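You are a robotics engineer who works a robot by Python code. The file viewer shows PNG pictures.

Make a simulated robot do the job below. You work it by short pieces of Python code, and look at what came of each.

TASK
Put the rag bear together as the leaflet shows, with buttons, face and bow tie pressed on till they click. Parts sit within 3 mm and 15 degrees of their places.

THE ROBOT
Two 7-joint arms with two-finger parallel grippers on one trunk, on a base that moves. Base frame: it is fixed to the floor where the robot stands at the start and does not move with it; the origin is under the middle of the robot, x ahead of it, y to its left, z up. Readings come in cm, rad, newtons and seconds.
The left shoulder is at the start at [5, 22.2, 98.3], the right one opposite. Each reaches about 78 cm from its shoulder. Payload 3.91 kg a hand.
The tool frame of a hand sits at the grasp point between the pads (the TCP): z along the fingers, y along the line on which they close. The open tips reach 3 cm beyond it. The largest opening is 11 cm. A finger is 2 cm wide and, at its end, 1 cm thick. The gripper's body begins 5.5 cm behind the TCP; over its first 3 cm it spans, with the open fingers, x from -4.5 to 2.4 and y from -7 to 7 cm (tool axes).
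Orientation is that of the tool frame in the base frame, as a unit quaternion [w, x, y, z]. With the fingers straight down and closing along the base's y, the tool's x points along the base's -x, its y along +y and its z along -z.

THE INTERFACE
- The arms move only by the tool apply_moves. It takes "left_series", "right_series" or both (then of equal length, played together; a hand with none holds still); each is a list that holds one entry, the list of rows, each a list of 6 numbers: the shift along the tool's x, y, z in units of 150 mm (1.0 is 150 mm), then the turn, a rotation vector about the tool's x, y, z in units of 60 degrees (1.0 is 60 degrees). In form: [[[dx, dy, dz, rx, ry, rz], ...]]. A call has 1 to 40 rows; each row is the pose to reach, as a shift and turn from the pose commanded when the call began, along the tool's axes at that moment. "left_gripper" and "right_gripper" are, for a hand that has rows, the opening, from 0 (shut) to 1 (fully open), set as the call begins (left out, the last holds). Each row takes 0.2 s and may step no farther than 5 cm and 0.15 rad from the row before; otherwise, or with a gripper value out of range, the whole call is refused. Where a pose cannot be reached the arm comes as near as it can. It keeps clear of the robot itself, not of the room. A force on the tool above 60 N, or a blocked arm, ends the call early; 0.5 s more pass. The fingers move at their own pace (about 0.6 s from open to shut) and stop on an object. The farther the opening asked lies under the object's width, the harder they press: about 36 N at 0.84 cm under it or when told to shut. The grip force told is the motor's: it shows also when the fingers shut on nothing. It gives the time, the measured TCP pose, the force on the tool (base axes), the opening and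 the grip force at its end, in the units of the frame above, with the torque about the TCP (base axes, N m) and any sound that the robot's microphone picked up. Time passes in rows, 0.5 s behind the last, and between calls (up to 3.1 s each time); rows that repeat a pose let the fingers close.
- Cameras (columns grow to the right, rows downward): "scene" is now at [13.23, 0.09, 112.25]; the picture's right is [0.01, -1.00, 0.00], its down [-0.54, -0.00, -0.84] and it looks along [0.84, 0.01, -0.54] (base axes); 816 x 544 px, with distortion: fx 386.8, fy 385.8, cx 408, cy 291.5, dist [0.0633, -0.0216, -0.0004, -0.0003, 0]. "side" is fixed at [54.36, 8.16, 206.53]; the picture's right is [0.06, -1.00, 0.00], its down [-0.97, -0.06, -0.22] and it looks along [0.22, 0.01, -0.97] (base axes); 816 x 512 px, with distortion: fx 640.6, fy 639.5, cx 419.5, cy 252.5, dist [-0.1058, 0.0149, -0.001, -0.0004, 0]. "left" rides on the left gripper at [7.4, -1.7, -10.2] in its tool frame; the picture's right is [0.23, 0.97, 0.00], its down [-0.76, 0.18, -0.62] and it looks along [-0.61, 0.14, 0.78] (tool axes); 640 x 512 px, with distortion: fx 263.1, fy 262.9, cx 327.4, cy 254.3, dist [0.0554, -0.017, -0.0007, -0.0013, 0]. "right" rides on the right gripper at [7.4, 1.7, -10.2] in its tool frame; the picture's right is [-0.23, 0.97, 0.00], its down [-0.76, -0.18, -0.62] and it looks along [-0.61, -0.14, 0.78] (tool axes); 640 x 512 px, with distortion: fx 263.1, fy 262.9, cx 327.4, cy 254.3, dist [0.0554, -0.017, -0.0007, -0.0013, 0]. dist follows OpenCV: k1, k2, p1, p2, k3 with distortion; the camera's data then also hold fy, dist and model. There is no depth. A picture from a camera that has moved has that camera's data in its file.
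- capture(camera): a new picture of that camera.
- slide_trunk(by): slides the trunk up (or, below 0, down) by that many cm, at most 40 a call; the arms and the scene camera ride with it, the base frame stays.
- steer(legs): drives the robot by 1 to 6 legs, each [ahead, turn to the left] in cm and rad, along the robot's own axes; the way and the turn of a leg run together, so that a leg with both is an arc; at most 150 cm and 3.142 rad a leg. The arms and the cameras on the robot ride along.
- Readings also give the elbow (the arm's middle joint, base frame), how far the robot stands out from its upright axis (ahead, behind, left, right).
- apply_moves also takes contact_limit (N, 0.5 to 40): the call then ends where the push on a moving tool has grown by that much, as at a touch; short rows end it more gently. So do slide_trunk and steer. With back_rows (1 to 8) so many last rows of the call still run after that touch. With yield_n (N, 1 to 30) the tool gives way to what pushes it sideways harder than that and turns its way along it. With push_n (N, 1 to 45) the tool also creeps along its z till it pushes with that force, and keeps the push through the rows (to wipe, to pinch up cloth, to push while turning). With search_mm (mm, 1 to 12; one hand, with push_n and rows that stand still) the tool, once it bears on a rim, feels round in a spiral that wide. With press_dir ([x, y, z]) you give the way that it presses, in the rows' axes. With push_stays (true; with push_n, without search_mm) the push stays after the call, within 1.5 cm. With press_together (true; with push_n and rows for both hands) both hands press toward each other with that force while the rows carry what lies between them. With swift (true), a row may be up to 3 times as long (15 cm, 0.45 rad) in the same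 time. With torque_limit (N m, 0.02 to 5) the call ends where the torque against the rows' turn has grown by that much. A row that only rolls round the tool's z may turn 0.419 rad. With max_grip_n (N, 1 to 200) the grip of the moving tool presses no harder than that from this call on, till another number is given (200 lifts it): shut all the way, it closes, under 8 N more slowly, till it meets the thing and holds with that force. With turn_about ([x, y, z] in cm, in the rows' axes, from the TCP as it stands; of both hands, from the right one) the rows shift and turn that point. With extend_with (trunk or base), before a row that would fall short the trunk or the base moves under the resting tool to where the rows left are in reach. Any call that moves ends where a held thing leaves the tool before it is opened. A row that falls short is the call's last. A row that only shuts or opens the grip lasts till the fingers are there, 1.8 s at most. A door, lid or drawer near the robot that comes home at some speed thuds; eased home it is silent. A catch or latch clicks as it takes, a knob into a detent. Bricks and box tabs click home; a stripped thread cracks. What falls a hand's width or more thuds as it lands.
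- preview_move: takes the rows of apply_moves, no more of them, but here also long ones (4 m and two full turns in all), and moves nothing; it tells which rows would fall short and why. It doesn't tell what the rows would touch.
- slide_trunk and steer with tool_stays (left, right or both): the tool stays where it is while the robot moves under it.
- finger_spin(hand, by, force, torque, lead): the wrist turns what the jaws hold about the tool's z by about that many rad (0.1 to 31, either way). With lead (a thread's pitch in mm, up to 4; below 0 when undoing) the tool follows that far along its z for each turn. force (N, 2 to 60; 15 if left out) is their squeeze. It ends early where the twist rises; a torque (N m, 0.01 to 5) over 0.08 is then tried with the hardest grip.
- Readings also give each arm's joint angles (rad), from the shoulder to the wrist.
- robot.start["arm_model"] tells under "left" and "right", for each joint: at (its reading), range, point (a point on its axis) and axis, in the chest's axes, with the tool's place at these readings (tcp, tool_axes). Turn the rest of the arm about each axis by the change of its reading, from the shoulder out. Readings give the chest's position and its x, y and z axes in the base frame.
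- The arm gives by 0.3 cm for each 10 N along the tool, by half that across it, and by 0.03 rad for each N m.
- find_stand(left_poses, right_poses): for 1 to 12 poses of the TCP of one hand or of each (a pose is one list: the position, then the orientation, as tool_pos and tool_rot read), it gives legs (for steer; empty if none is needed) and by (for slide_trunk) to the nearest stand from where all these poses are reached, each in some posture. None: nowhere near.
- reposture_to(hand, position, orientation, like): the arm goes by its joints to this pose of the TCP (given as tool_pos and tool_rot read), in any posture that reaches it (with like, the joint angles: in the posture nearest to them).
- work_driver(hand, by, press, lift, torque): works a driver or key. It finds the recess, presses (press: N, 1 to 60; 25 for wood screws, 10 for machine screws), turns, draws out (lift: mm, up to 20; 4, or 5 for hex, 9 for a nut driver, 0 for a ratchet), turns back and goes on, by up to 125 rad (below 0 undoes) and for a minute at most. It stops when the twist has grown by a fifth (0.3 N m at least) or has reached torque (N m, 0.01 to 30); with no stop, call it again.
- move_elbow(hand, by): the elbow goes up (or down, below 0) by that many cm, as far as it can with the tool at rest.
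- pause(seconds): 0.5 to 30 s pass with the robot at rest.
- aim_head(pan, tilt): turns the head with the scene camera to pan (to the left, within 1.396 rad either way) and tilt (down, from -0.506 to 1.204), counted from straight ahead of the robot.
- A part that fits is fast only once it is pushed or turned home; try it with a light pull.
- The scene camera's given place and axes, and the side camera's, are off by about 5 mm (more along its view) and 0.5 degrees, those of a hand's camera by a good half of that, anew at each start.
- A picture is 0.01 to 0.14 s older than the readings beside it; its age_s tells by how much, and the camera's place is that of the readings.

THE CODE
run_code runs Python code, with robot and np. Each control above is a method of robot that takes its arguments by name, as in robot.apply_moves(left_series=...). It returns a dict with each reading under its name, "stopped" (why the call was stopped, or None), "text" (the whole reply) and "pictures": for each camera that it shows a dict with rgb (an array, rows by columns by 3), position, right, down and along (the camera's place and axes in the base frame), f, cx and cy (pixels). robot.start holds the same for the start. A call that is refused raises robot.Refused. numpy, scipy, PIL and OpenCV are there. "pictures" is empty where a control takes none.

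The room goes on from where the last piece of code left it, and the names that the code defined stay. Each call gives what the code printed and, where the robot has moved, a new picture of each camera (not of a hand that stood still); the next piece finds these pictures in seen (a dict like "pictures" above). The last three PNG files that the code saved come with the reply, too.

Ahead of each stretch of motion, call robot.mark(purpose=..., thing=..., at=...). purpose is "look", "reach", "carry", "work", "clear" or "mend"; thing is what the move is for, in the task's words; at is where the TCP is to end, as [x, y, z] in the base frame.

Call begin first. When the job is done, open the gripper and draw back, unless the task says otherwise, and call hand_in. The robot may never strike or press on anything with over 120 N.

Request:
begin()

```text
The code runs in /workdir/runs/start0.
time_s: 0.0
left_tool_pos: [45.54, 12.05, 112.21]
left_tool_rot: [-0.001, 0.0, 1.0, 0.0]
left_ft_force: [0.1, -0.1, -0.2]
left_moment: [0.01, 0.01, -0.01]
left_grip_width: 11.01
left_finger_force: 0.0
left_joint angles: [2.321, 0.304, -1.712, 1.019, -0.983, 2.011, -2.342]
left_elbow: [26.26, 29.16, 117.88]
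right_tool_pos: [29.08, -18.0, 115.22]
right_tool_rot: [0.0, -0.001, 1.0, 0.001]
right_ft_force: [0.0, -1.6, 0.2]
right_moment: [0.01, -0.02, 0.0]
right_grip_width: 11.02
right_finger_force: 0.1
right_joint angles: [2.723, 0.677, -1.812, 1.616, -0.628, 2.011, -2.093]
right_elbow: [15.44, -39.43, 120.52]
trunk travel left (down, up): [-22.5, 25.7]
robot x, y, heading: [0.23, -0.05, 0.002]
stands out: [50.3, 29.3, 35.9, 46.2]
chest position: [0.0, -0.06, 98.25]
chest axes: [[1.0, 0.0, 0.0], [0.0, 1.0, 0.0], [0.0, 0.0, 1.0]]
head pan, tilt: [0.009, 0.565]
at 0 s; pictures: scene, right, left, side
```

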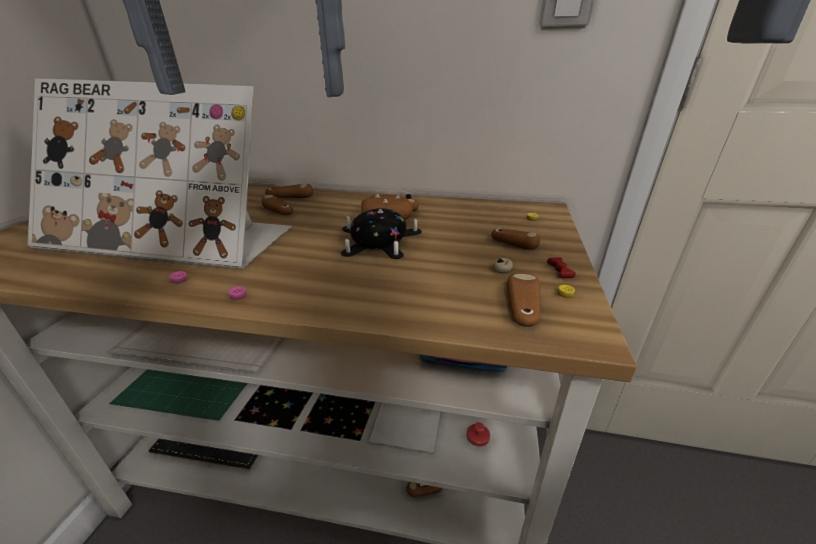

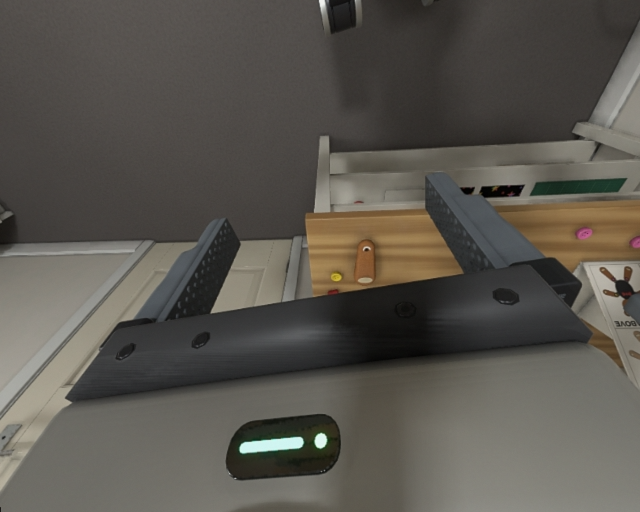

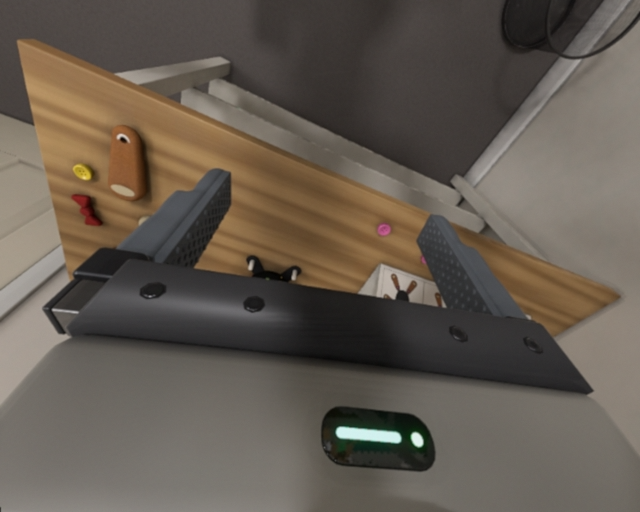

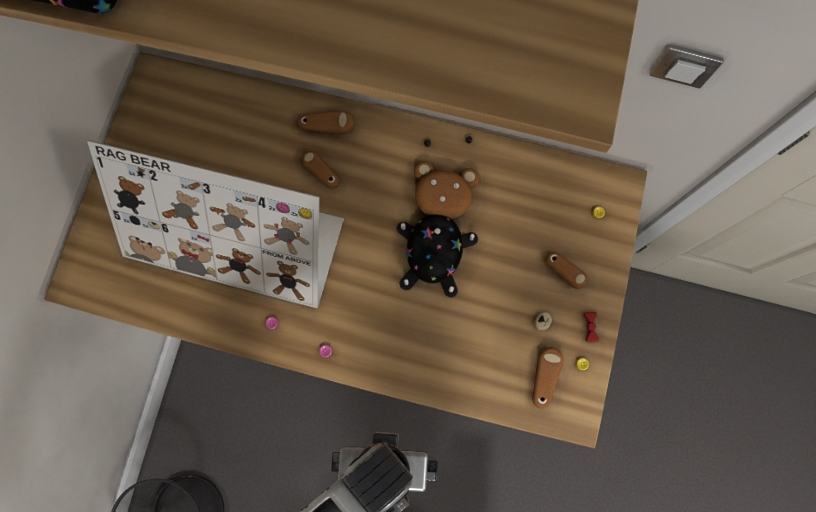

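```python
from PIL import Image
import cv2
S=robot.start
print(S.keys())
P=S['pictures']
for k,v in P.items(): print(k,{a:b for a,b in v.items() if a!='rgb'})
def crop(pic,box,s,name):
    im=Image.fromarray(pic['rgb']).crop(box)
    im=im.resize((im.width*s,im.height*s),Image.BICUBIC); im.save(name)
crop(P['scene'],(20,70,270,275),5,'a.png')
crop(P['side'],(80,130,340,320),5,'b.png')
crop(P['side'],(280,90,640,420),4,'c.png')
print(S['arm_model'])
```

```text
dict_keys(['stopped', 'text', 'time_s', 'left_tool_pos', 'left_tool_rot', 'left_ft_force', 'left_moment', 'left_grip_width', 'left_finger_force', 'left_joint angles', 'left_elbow', 'right_tool_pos', 'right_tool_rot', 'right_ft_force', 'right_moment', 'right_grip_width', 'right_finger_force', 'right_joint angles', 'right_elbow', 'trunk travel left (down, up)', 'robot x, y, heading', 'stands out', 'chest position', 'chest axes', 'head pan, tilt', 'pictures', 'arm_model'])
scene {'position': array([1.3230e+01, 9.0000e-02, 1.1225e+02]), 'right': array([ 0.009, -1.   ,  0.   ]), 'down': array([-0.5364, -0.0048, -0.8439]), 'along': array([ 0.8439,  0.0076, -0.5364]), 'f': 386.8, 'cx': 408.0, 'cy': 291.5, 'fy': 385.8, 'dist': array([ 0.0633, -0.0216, -0.0004, -0.0003,  0.    ]), 'model': 'radial', 'age_s': 0.122}
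right {'position': array([ 21.78, -16.35, 125.26]), 'right': array([0.2272, 0.9738, 0.0018]), 'down': array([ 0.7601, -0.1784,  0.6249]), 'along': array([ 0.6089, -0.1406, -0.7807]), 'f': 263.1, 'cx': 327.4, 'cy': 254.3, 'fy': 262.9, 'dist': array([ 0.0554, -0.017 , -0.0007, -0.0013,  0.    ]), 'model': 'radial', 'age_s': 0.108}
left {'position': array([ 37.9 ,  10.38, 122.32]), 'right': array([-0.2277,  0.9738,  0.001 ]), 'down': array([0.7626, 0.1777, 0.6221]), 'along': array([ 0.6055,  0.1424, -0.783 ]), 'f': 263.1, 'cx': 327.4, 'cy': 254.3, 'fy': 262.9, 'dist': array([ 0.0554, -0.017 , -0.0007, -0.0013,  0.    ]), 'model': 'radial', 'age_s': 0.118}
side {'position': array([ 54.36,   8.16, 206.53]), 'right': array([ 0.0626, -0.998 ,  0.    ]), 'down': array([-0.973 , -0.0611, -0.2226]), 'along': array([ 0.2222,  0.0139, -0.9749]), 'f': 640.6, 'cx': 419.5, 'cy': 252.5, 'fy': 639.5, 'dist': array([-0.1058,  0.0149, -0.001 , -0.0004,  0.    ]), 'model': 'radial', 'age_s': 0.093}
{'left': {'at': [2.32076, 0.30334, -1.7113, 1.0191, -0.98279, 2.00992, -2.34293], 'range': [[-1.15192, 2.96706], [-0.40143, 2.56563], [-2.56563, 2.56563], [0.03491, 2.51327], [-2.86234, 2.86234], [-2.00713, 2.00713], [-3.00197, 3.00197]], 'point': [[5.0, 15.78, 0.0], [5.0, 22.22, 0.0], [11.23, 24.89, 5.81], [26.41, 29.22, 19.56], [33.09, 24.75, 24.48], [45.46, 12.06, 32.81], [45.46, 12.05, 27.31]], 'axis': [[0.0, -1.0, 0.0], [-0.6816, 0.0, 0.7317], [-0.6983, -0.2987, -0.6505], [0.6443, 0.1337, -0.753], [-0.6316, 0.6482, -0.4254], [0.7162, 0.6979, 0.0], [-0.0001, 0.0002, 1.0]], 'slides': [False, False, False, False, False, False, False], 'tcp': [45.46, 12.05, 13.81], 'tool_axes': [[-1.0, -0.0004, -0.0001], [-0.0004, 1.0, -0.0002], [0.0001, -0.0002, -1.0]]}, 'right': {'at': [2.72219, 0.67771, -1.81148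, 1.61617, -0.62849, 2.00992, -2.09195], 'range': [[-1.15192, 2.96706], [-0.40143, 2.56563], [-2.56563, 2.56563], [0.03491, 2.51327], [-2.86234, 2.86234], [-2.00713, 2.00713], [-3.00197, 3.00197]], 'point': [[5.0, -15.78, 0.0], [5.0, -22.22, 0.0], [7.83, -27.82, 6.35], [15.37, -39.37, 22.09], [20.2, -33.33, 27.49], [29.03, -17.97, 35.83], [29.03, -17.96, 30.33]], 'axis': [[0.0, -1.0, 0.0], [0.9133, 0.0, -0.4072], [0.3172, -0.627, 0.7115], [-0.8262, 0.1857, 0.5319], [0.4507, 0.7843, 0.4263], [-0.867, 0.4983, 0.0001], [0.0006, 0.0011, -1.0]], 'slides': [False, False, False, False, False, False, False], 'tcp': [29.04, -17.94, 16.83], 'tool_axes': [[-1.0, 0.0005, -0.0006], [0.0005, 1.0, 0.0011], [0.0006, 0.0011, -1.0]]}}
at 0 s; pictures: a.png, b.png, c.png
```

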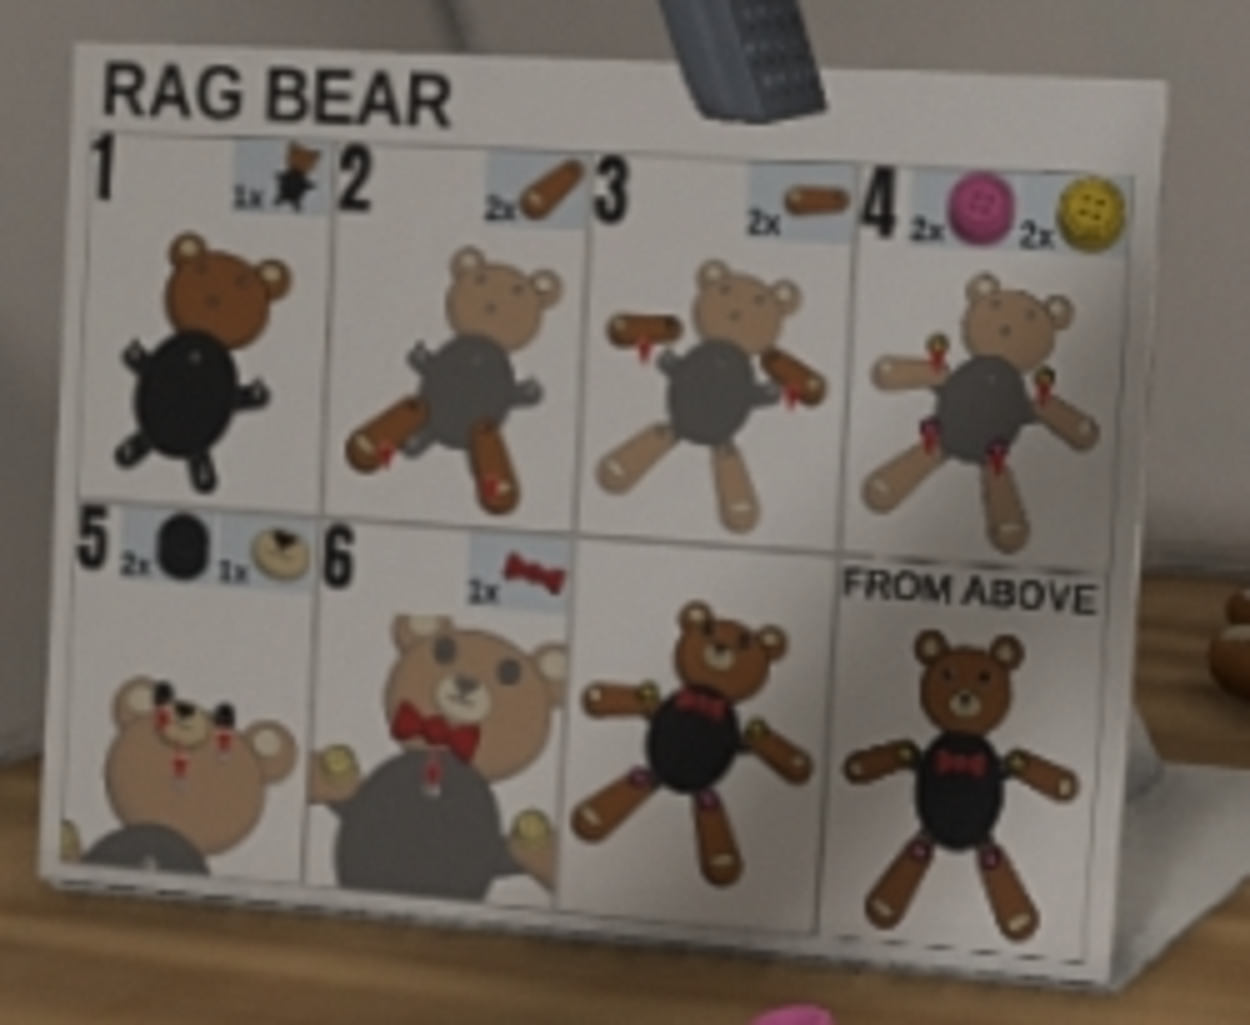

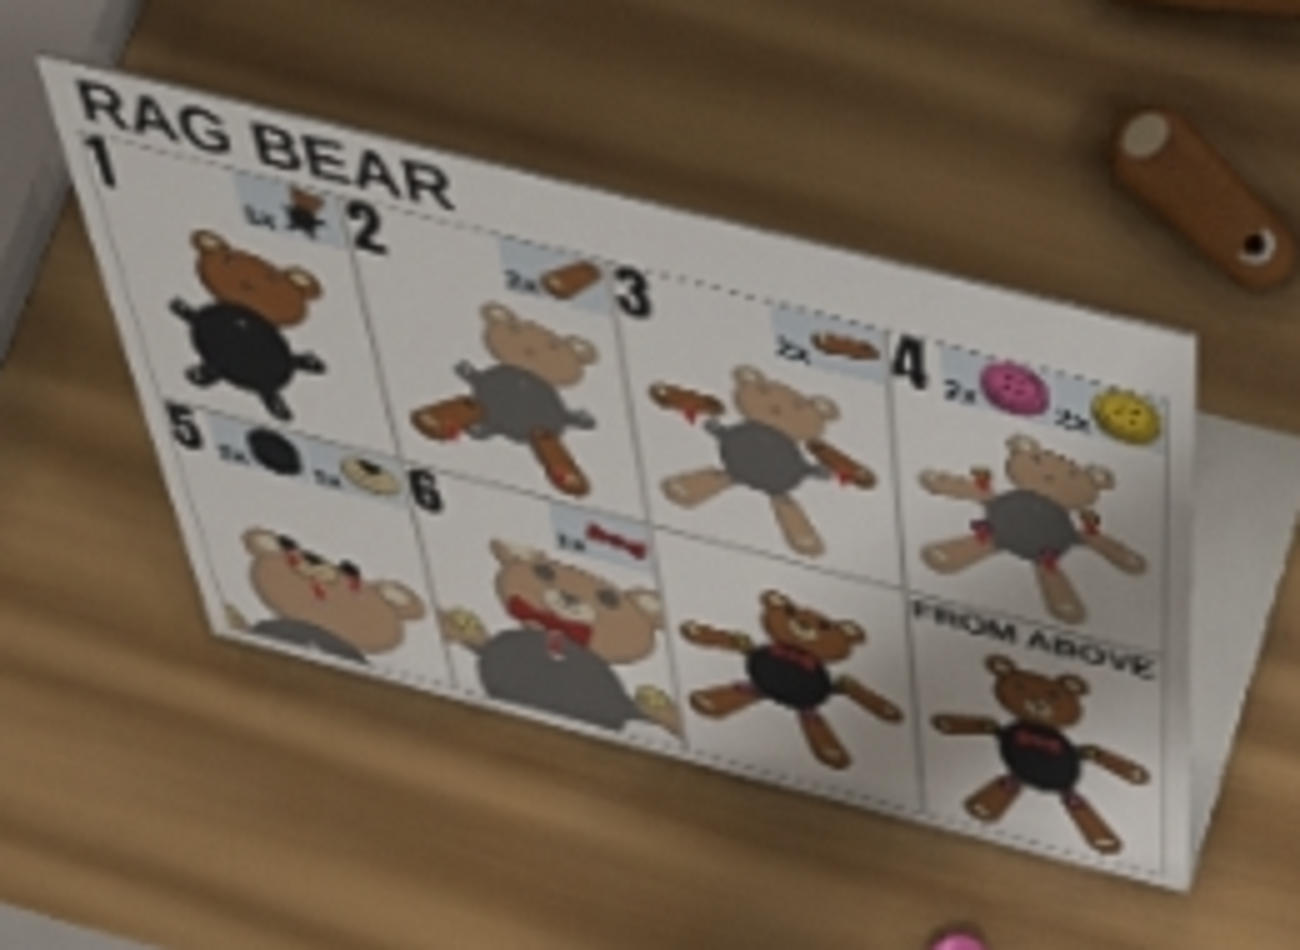

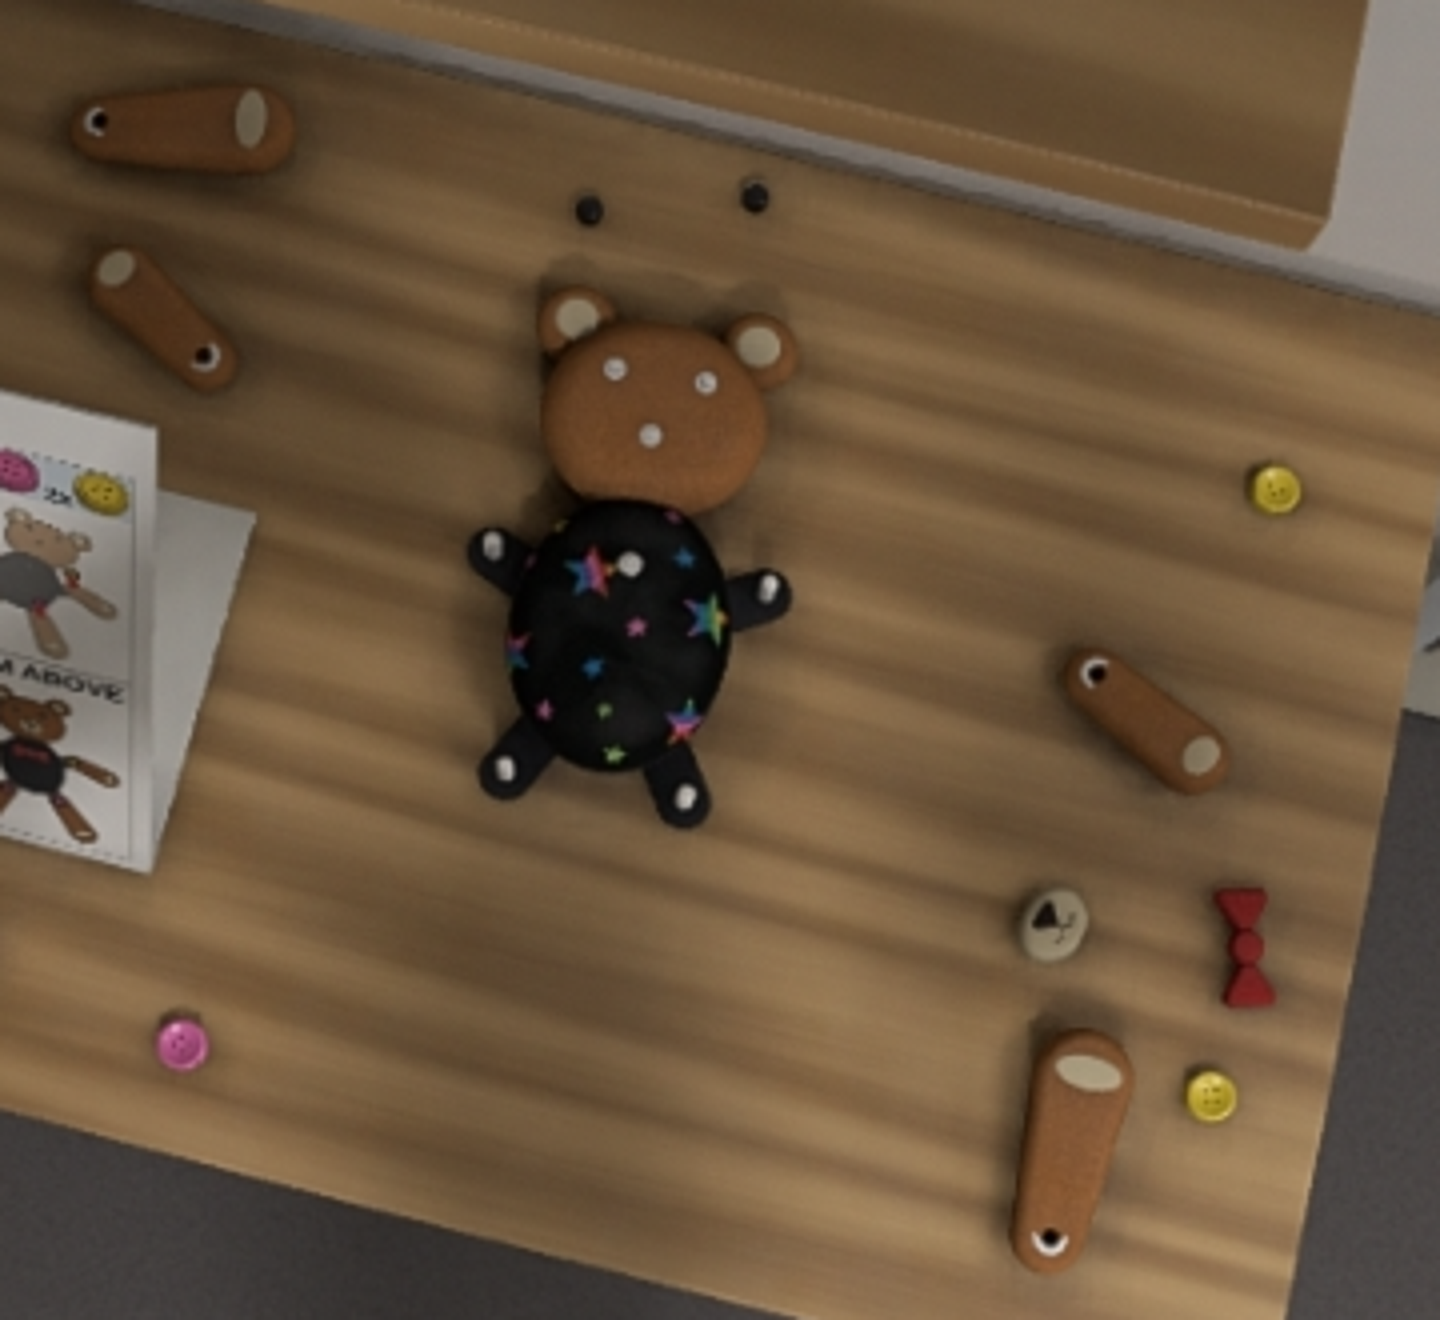

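```python
from scipy.spatial.transform import Rotation as Rot, Slerp
import time
def cap(cam,n=1):
    ims=[]
    for i in range(n):
        r=robot.capture(camera=cam); p=r['pictures'][cam]; ims.append(p['rgb'].astype(np.float32))
    p=dict(p); p['rgb']=np.clip(np.mean(ims,0),0,255).round().astype(np.uint8); p['avg']=np.mean(ims,0)
    return p
def Kof(p): return np.array([[p['f'],0,p['cx']],[0,p.get('fy',p['f']),p['cy']],[0,0,1.]])
def Rof(p):
    R=np.array([p['right'],p['down'],p['along']]).T
    u,s,vt=np.linalg.svd(R); return u@vt
def ray(p,uv):
    x=cv2.undistortPointsIter(np.array([[uv]],float),Kof(p),np.array(p['dist']),None,None,(3,100,1e-9))[0,0]
    d=Rof(p)@np.array([x[0],x[1],1]); return np.array(p['position'],float),d/np.linalg.norm(d)
def atz(p,uv,z):
    o,d=ray(p,uv); return o+d*(z-o[2])/d[2]
def proj(p,X):
    X=np.atleast_2d(np.array(X,float)); c=(X-p['position'])@Rof(p)
    return cv2.projectPoints(c,np.zeros(3),np.zeros(3),Kof(p),np.array(p['dist']))[0].reshape(-1,2)
def tri(*a):
    A=np.zeros((3,3));b=np.zeros(3);rs=[]
    for p,uv in a:
        o,d=ray(p,uv);M=np.eye(3)-np.outer(d,d);A+=M;b+=M@o;rs.append((o,M))
    X=np.linalg.solve(A,b); return X,[round(float(np.linalg.norm(M@(X-o))),2) for o,M in rs]
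from PIL import ImageDraw
def crop(pic,box,s,name,gam=1.0,grid=10,marks=None):
    im=pic['rgb']
    if gam!=1: im=(255*(im/255.)**gam).astype(np.uint8)
    im=Image.fromarray(im).crop(box)
    im=im.resize((int(im.width*s),int(im.height*s)),Image.BICUBIC)
    d=ImageDraw.Draw(im)
    if grid:
        for x in range(-(-box[0]//grid)*grid,box[2],grid):
            X=(x+.5-box[0])*s; d.line([(X,0),(X,8)],fill=(0,255,255)); d.text((X+2,8),str(x),fill=(0,255,255))
        for y in range(-(-box[1]//grid)*grid,box[3],grid):
            Y=(y+.5-box[1])*s; d.line([(0,Y),(8,Y)],fill=(0,255,255)); d.text((10,Y-4),str(y),fill=(0,255,255))
    if marks is not None:
        for u,v in marks:
            X=(u+.5-box[0])*s;Y=(v+.5-box[1])*s
            d.line([(X-6,Y),(X+6,Y)],fill=(0,255,0));d.line([(X,Y-6),(X,Y+6)],fill=(0,255,0))
    if name: im.save(name)
    return im
np.set_printoptions(precision=3,suppress=True)
sc0=cap('scene',8); sd0=cap('side',8); l0=cap('left',4); r0=cap('right',4)
crop(sc0,(330,180,440,270),12,'a.png',0.7)
crop(sc0,(475,200,595,335),10,'b.png',0.7)
crop(sc0,(128,165,250,270),11,'c.png',0.8)
```

```text
at 0 s; pictures: a.png, b.png, c.png
```

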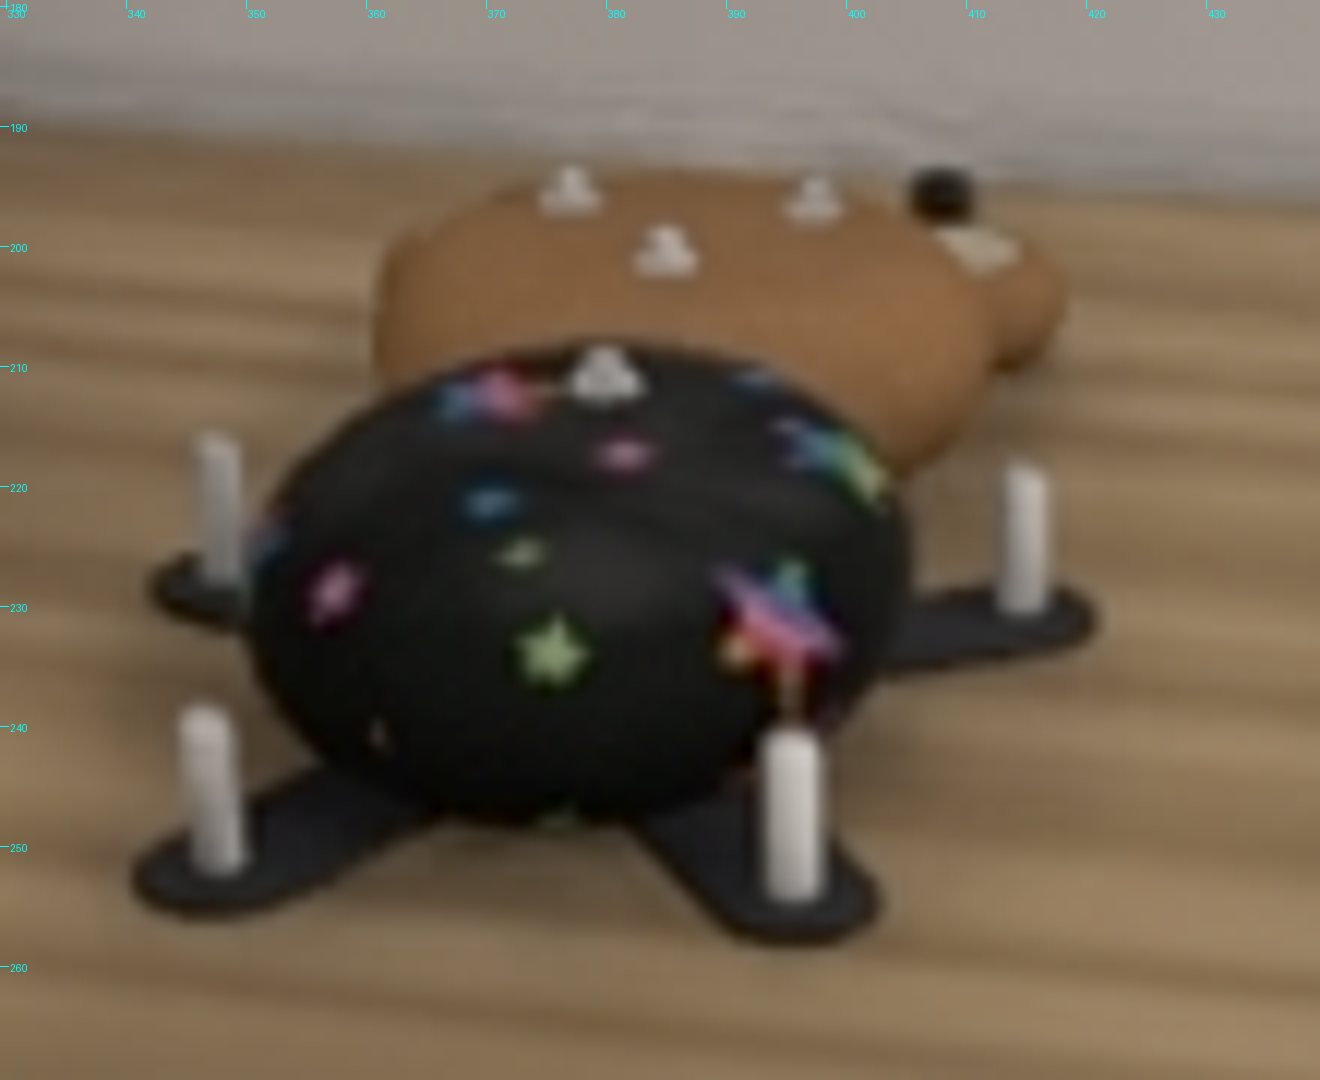

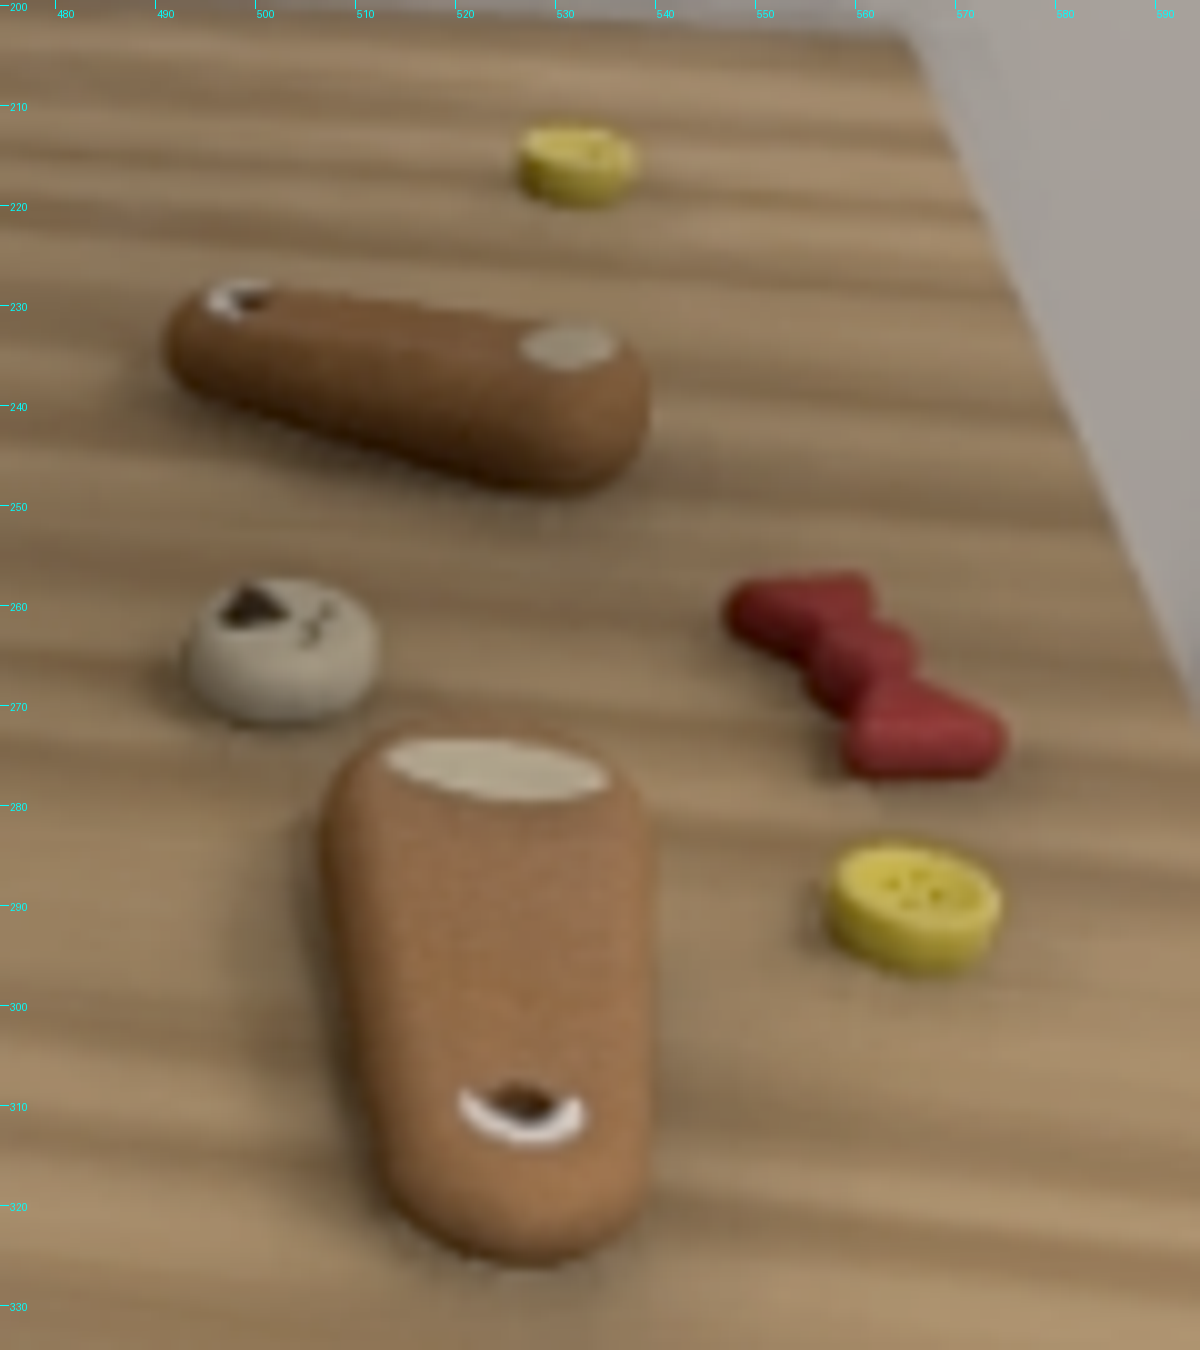

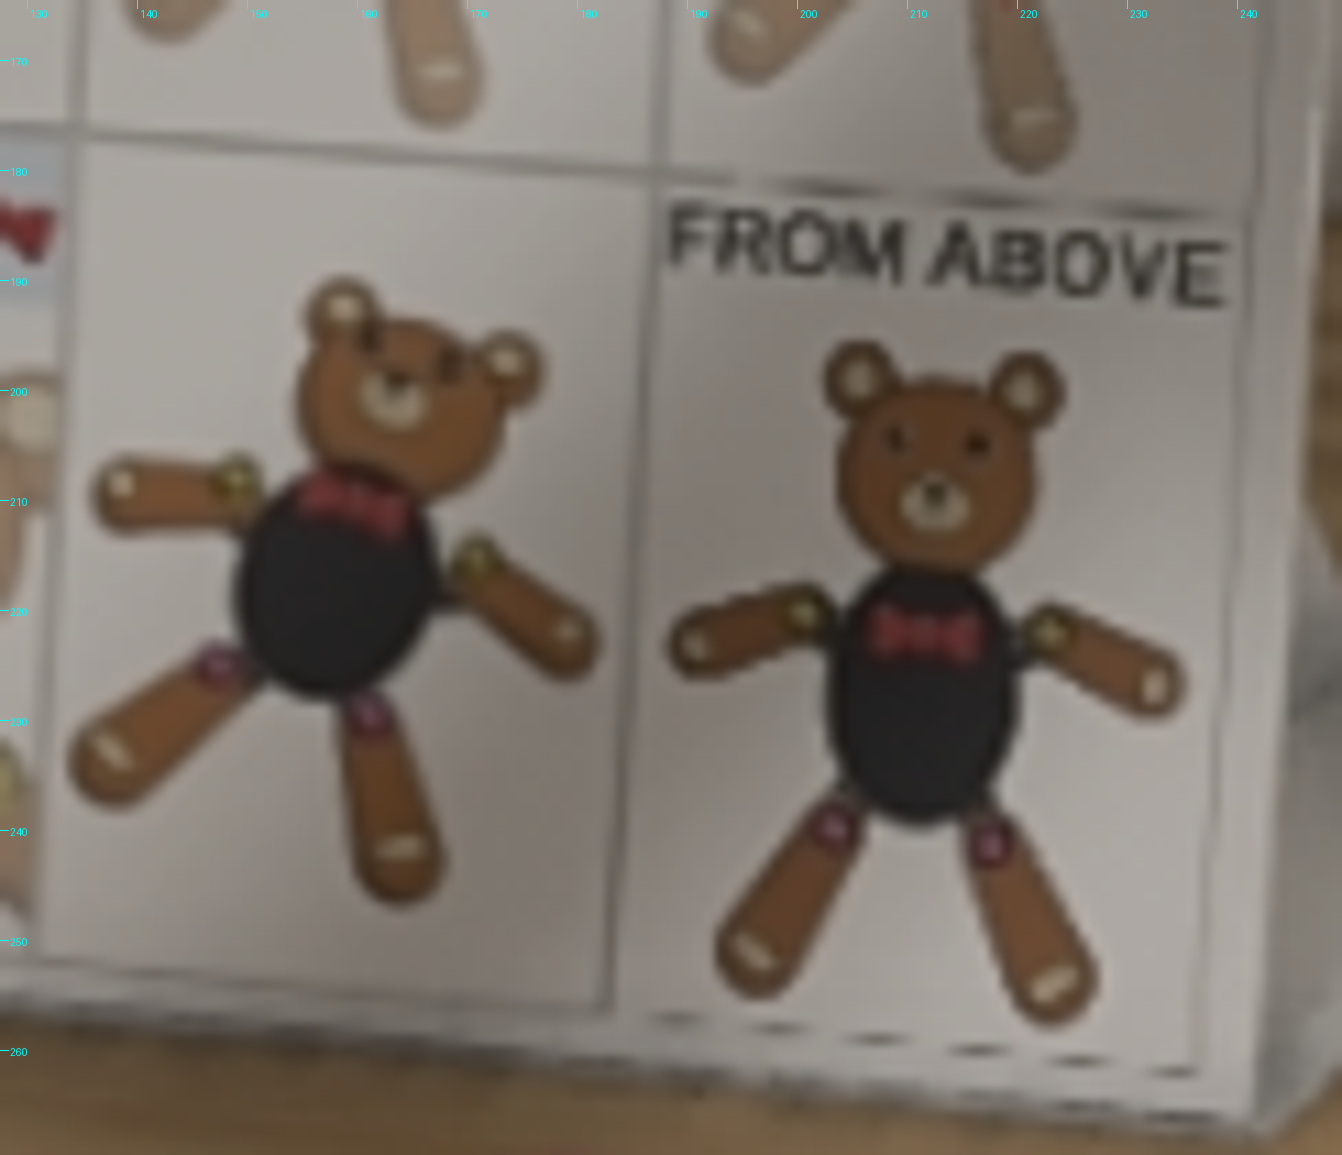

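```python
crop(sd0,(385,130,490,305),8,'a.png',0.7)
crop(sd0,(520,195,620,415),6,'b.png',0.7)
crop(sd0,(285,100,365,200),10,'c.png',0.7)
```

```text
at 0 s; pictures: a.png, b.png, c.png
```

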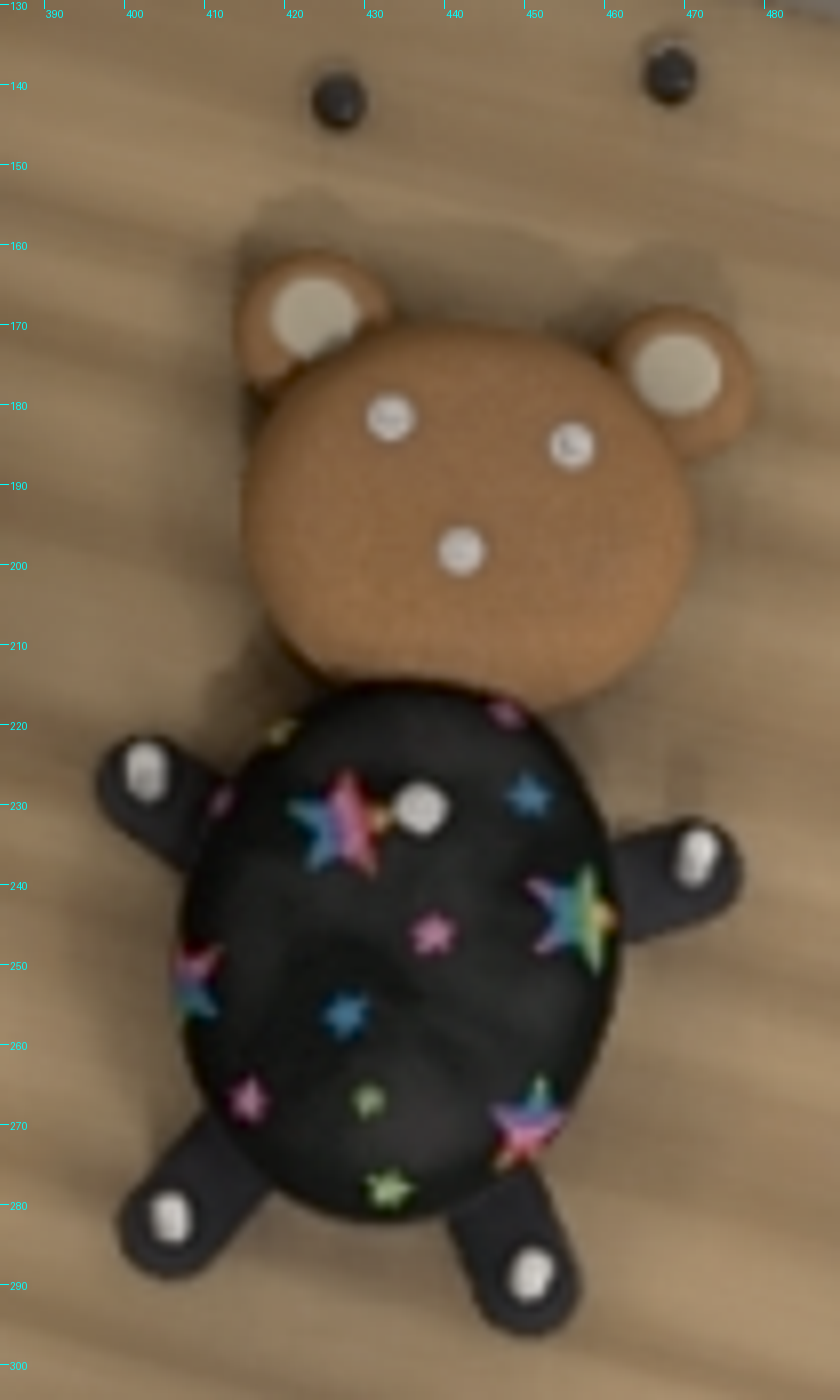

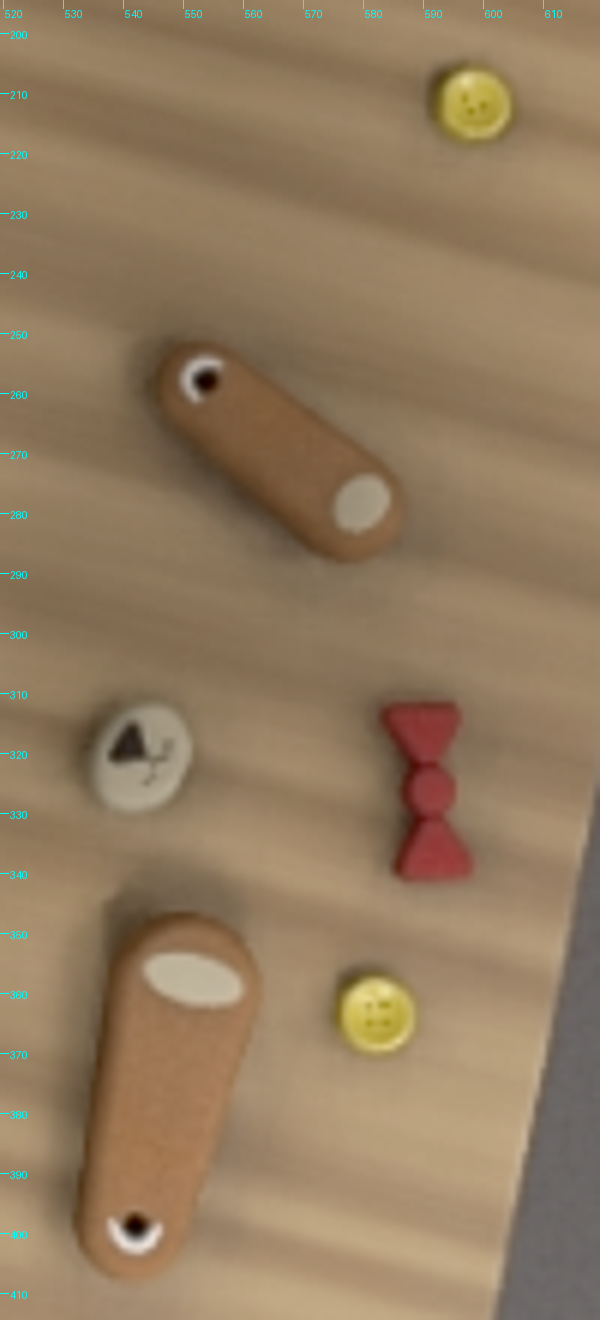

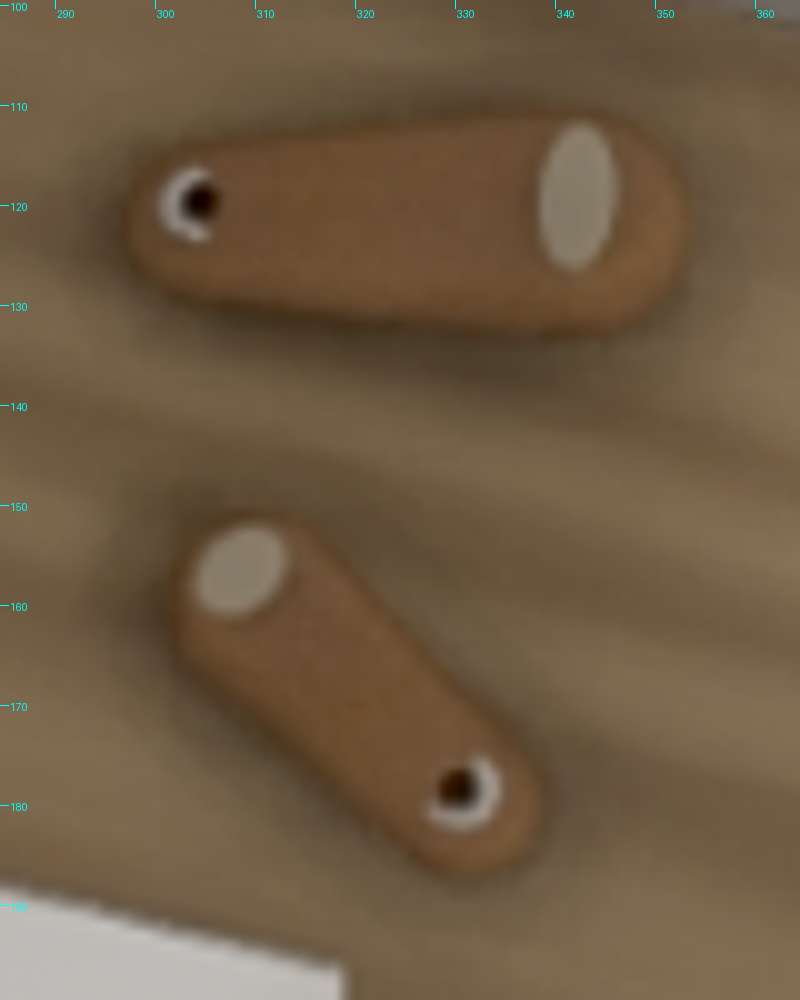

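```python
crop(sc0,(250,170,330,230),12,'a.png',0.7)
crop(sc0,(160,260,260,310),10,'b.png',0.7)
crop(l0,(10,30,320,300),4,'c.png',0.8,grid=20)
```

```text
at 0 s; pictures: a.png, b.png, c.png
```

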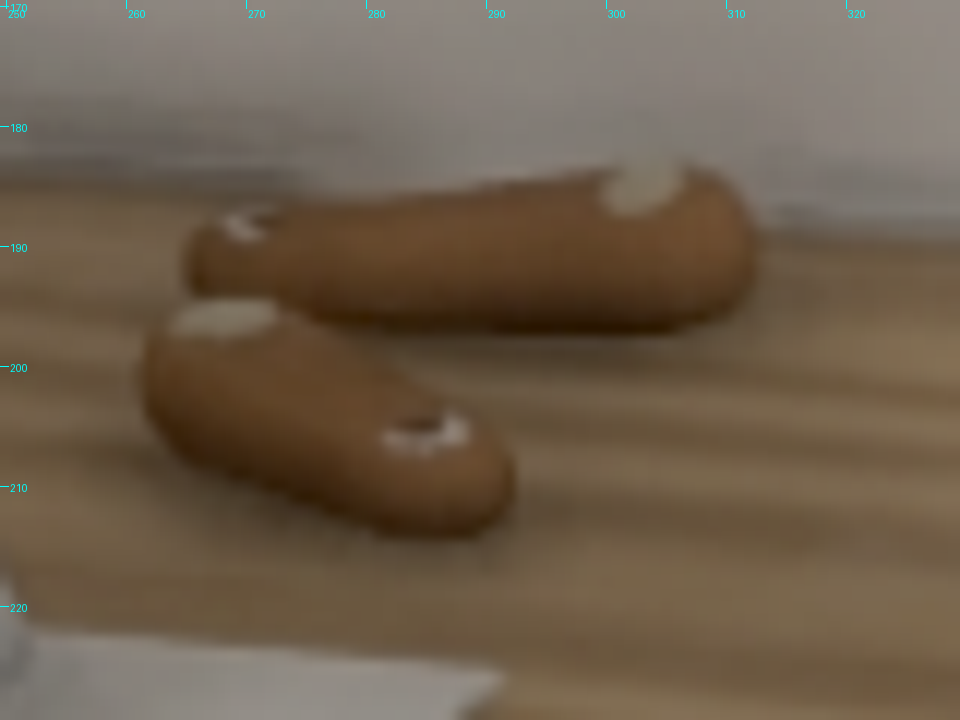

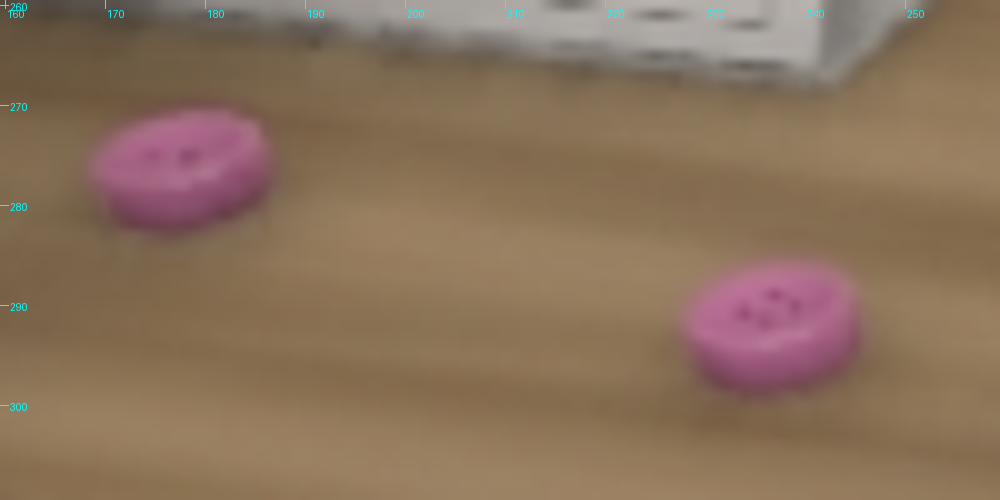

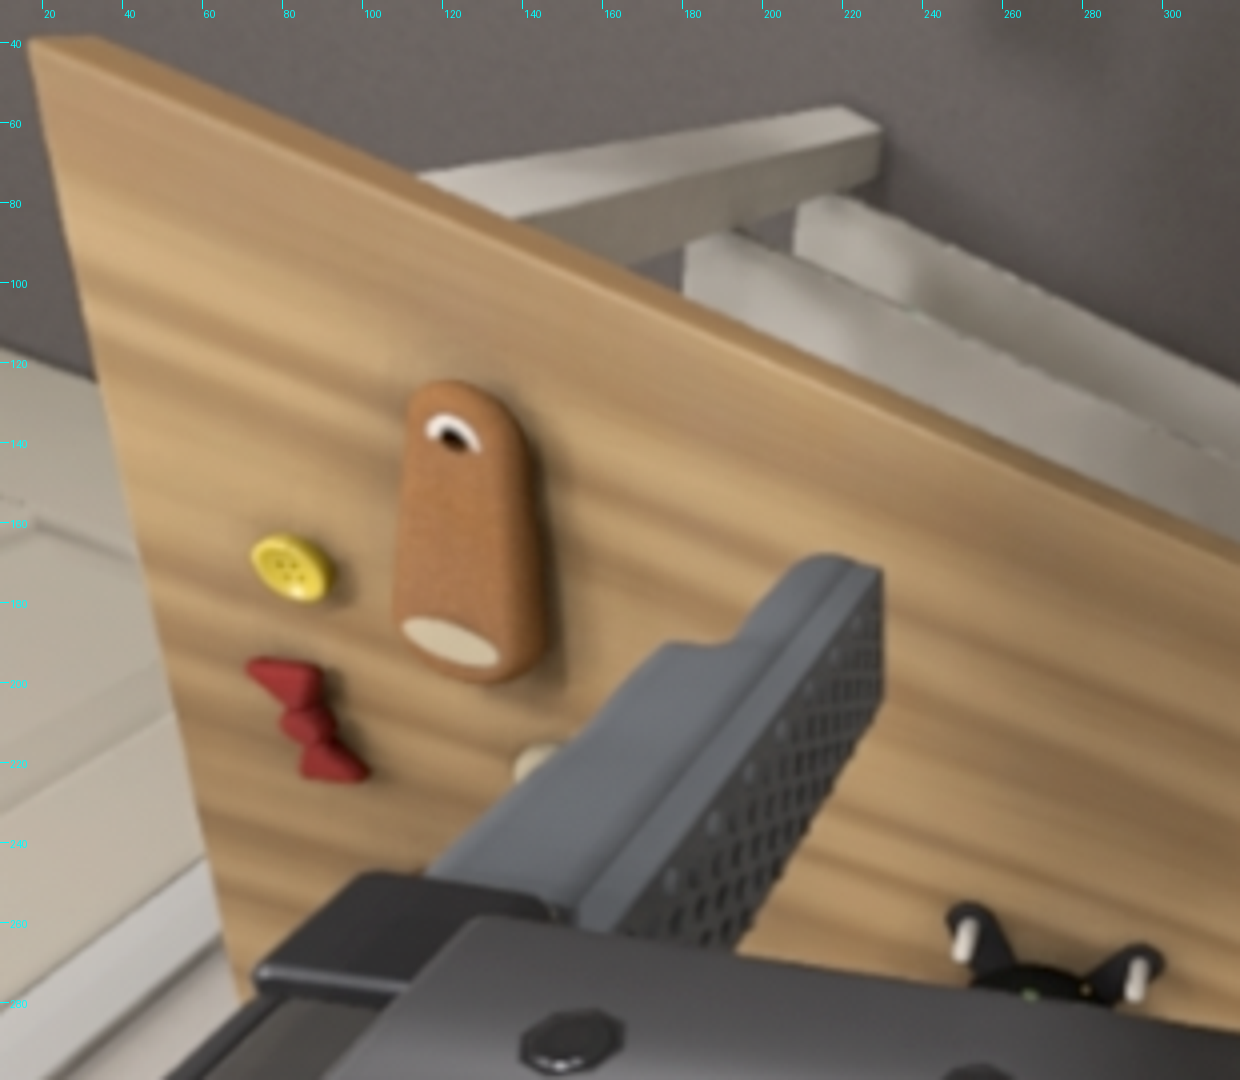

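```python
def c2(box,s): return lambda X,Y:(box[0]+X/s-.5,box[1]+Y/s-.5)
A=c2((330,180),12);B=c2((475,200),10);C=c2((250,170),12);D=c2((160,260),10)
a=c2((385,130),8);b=c2((520,195),6);c=c2((285,100),10); L=c2((10,30),4)
obs={
'pLL':dict(sc=A(205,715),sd=a(170,1210),l=L(1135,992)),
'pLR':dict(sc=A(792,738),sd=a(534,1267),l=L(962,953)),
'pAL':dict(sc=A(215,440),sd=a(146,760)),
'pAR':dict(sc=A(1026,470),sd=a(700,848)),
'sBow':dict(sc=A(606,387),sd=a(421,808)),
'sNose':dict(sc=A(666,263),sd=a(461,551)),
'sEL':dict(sc=A(570,203),sd=a(390,417)),
'sER':dict(sc=A(815,210),sd=a(572,445)),
'eyeR':dict(sc=A(942,195),sd=a(669,76)),
'earR':dict(sc=A(978,248),sd=a(677,373)),
'y1':dict(sc=B(577,147),sd=b(474,103)),
'y2':dict(sc=B(917,887),sd=b(377,1012),l=L(288,568)),
'armR_h':dict(sc=B(247,298),sd=b(206,380)),
'armR_p':dict(sc=B(567,346),sd=b(362,503)),
'legR_h':dict(sc=B(523,1102),sd=b(135,1225),l=L(453,439)),
'legR_p':dict(sc=B(495,769),sd=b(193,980),l=L(450,642)),
'bow':dict(sc=B(868,648),sd=b(432,789),l=L(305,720)),
'nose':dict(sc=B(253,608),sd=b(128,745)),
'legL_h':dict(sc=C(258,219),sd=c(199,201)),
'legL_p':dict(sc=C(643,188),sd=c(578,195)),
'armL_h':dict(sc=C(420,425),sd=c(458,789)),
'armL_p':dict(sc=C(225,318),sd=c(241,571)),
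'k1':dict(sc=D(178,150),sd=(271,322.5)),
'k2':dict(sc=D(770,305),sd=(325,350.5)),
'tFR':dict(sc=(636,365),sd=(595.5,447),l=L(28,40)),
'tBR':dict(sc=B(905,35),sd=(647,171)),
}
cams=dict(sc=sc0,sd=sd0,l=l0)
X0={}
for k,o in obs.items():
    X,e=tri(*[(cams[n],uv) for n,uv in o.items()]); X0[k]=X; print(k,X,e)
print('shelf/leaflet')
print(tri((sc0,(254,86)),(sd0,(319,197))),tri((sc0,(35,79)),(sd0,(87.5,141))),tri((sc0,(242,267)),(sd0,(317.5,307.5))),tri((sc0,(291,226)),(sd0,(344,218))),tri((sc0,(28,246)),(sd0,(122.5,256))))
```

```text
pLL [76.618 12.016 82.703] [0.46, 0.27, 0.39]
pLR [75.732  3.157 82.814] [0.39, 0.16, 0.38]
pAL [88.149 13.374 82.77 ] [0.26, 0.26]
pAR [86.671 -0.478 82.901] [0.18, 0.18]
sBow [86.926  6.521 84.223] [0.19, 0.19]
sNose [93.709  5.911 83.963] [0.17, 0.17]
sEL [97.166  7.889 83.878] [0.17, 0.17]
sER [96.686  3.309 83.933] [0.14, 0.14]
eyeR [108.393   1.093  80.291] [0.15, 0.15]
earR [99.378  0.483 82.278] [0.31, 0.31]
y1 [ 93.878 -26.196  81.057] [0.07, 0.07]
y2 [ 62.652 -23.018  81.324] [0.19, 0.14, 0.29]
armR_h [ 83.301 -16.923  82.099] [0.0, 0.0]
armR_p [ 79.297 -21.953  82.872] [0.07, 0.07]
legR_h [ 55.421 -15.139  82.47 ] [0.19, 0.1, 0.26]
legR_p [ 63.286 -16.657  83.04 ] [0.13, 0.08, 0.19]
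bow [ 70.023 -24.697  81.266] [0.3, 0.2, 0.43]
nose [ 70.95  -14.689  81.839] [0.05, 0.05]
legL_h [110.308  35.826  81.418] [0.29, 0.29]
legL_p [110.571  27.709  82.09 ] [0.26, 0.26]
armL_h [97.418 28.938 81.651] [0.34, 0.34]
armL_p [101.745  33.801  82.186] [0.37, 0.37]
k1 [67.227 37.875 80.844] [0.54, 0.54]
k2 [62.389 26.667 81.045] [0.49, 0.49]
tFR [ 46.908 -25.823  80.719] [0.24, 0.3, 0.35]
tBR [103.987 -36.875  79.934] [0.21, 0.21]
shelf/leaflet
(array([ 85.738,  26.342, 105.961]), [0.39, 0.39]) (array([ 93.831,  67.967, 105.708]), [0.51, 0.51]) (array([70.802, 29.075, 80.34 ]), [0.46, 0.46]) (array([89.588, 25.661, 79.915]), [0.26, 0.26]) (array([78.977, 70.835, 79.837]), [0.62, 0.62])
at 0 s; pictures: none, as the robot has not moved
```

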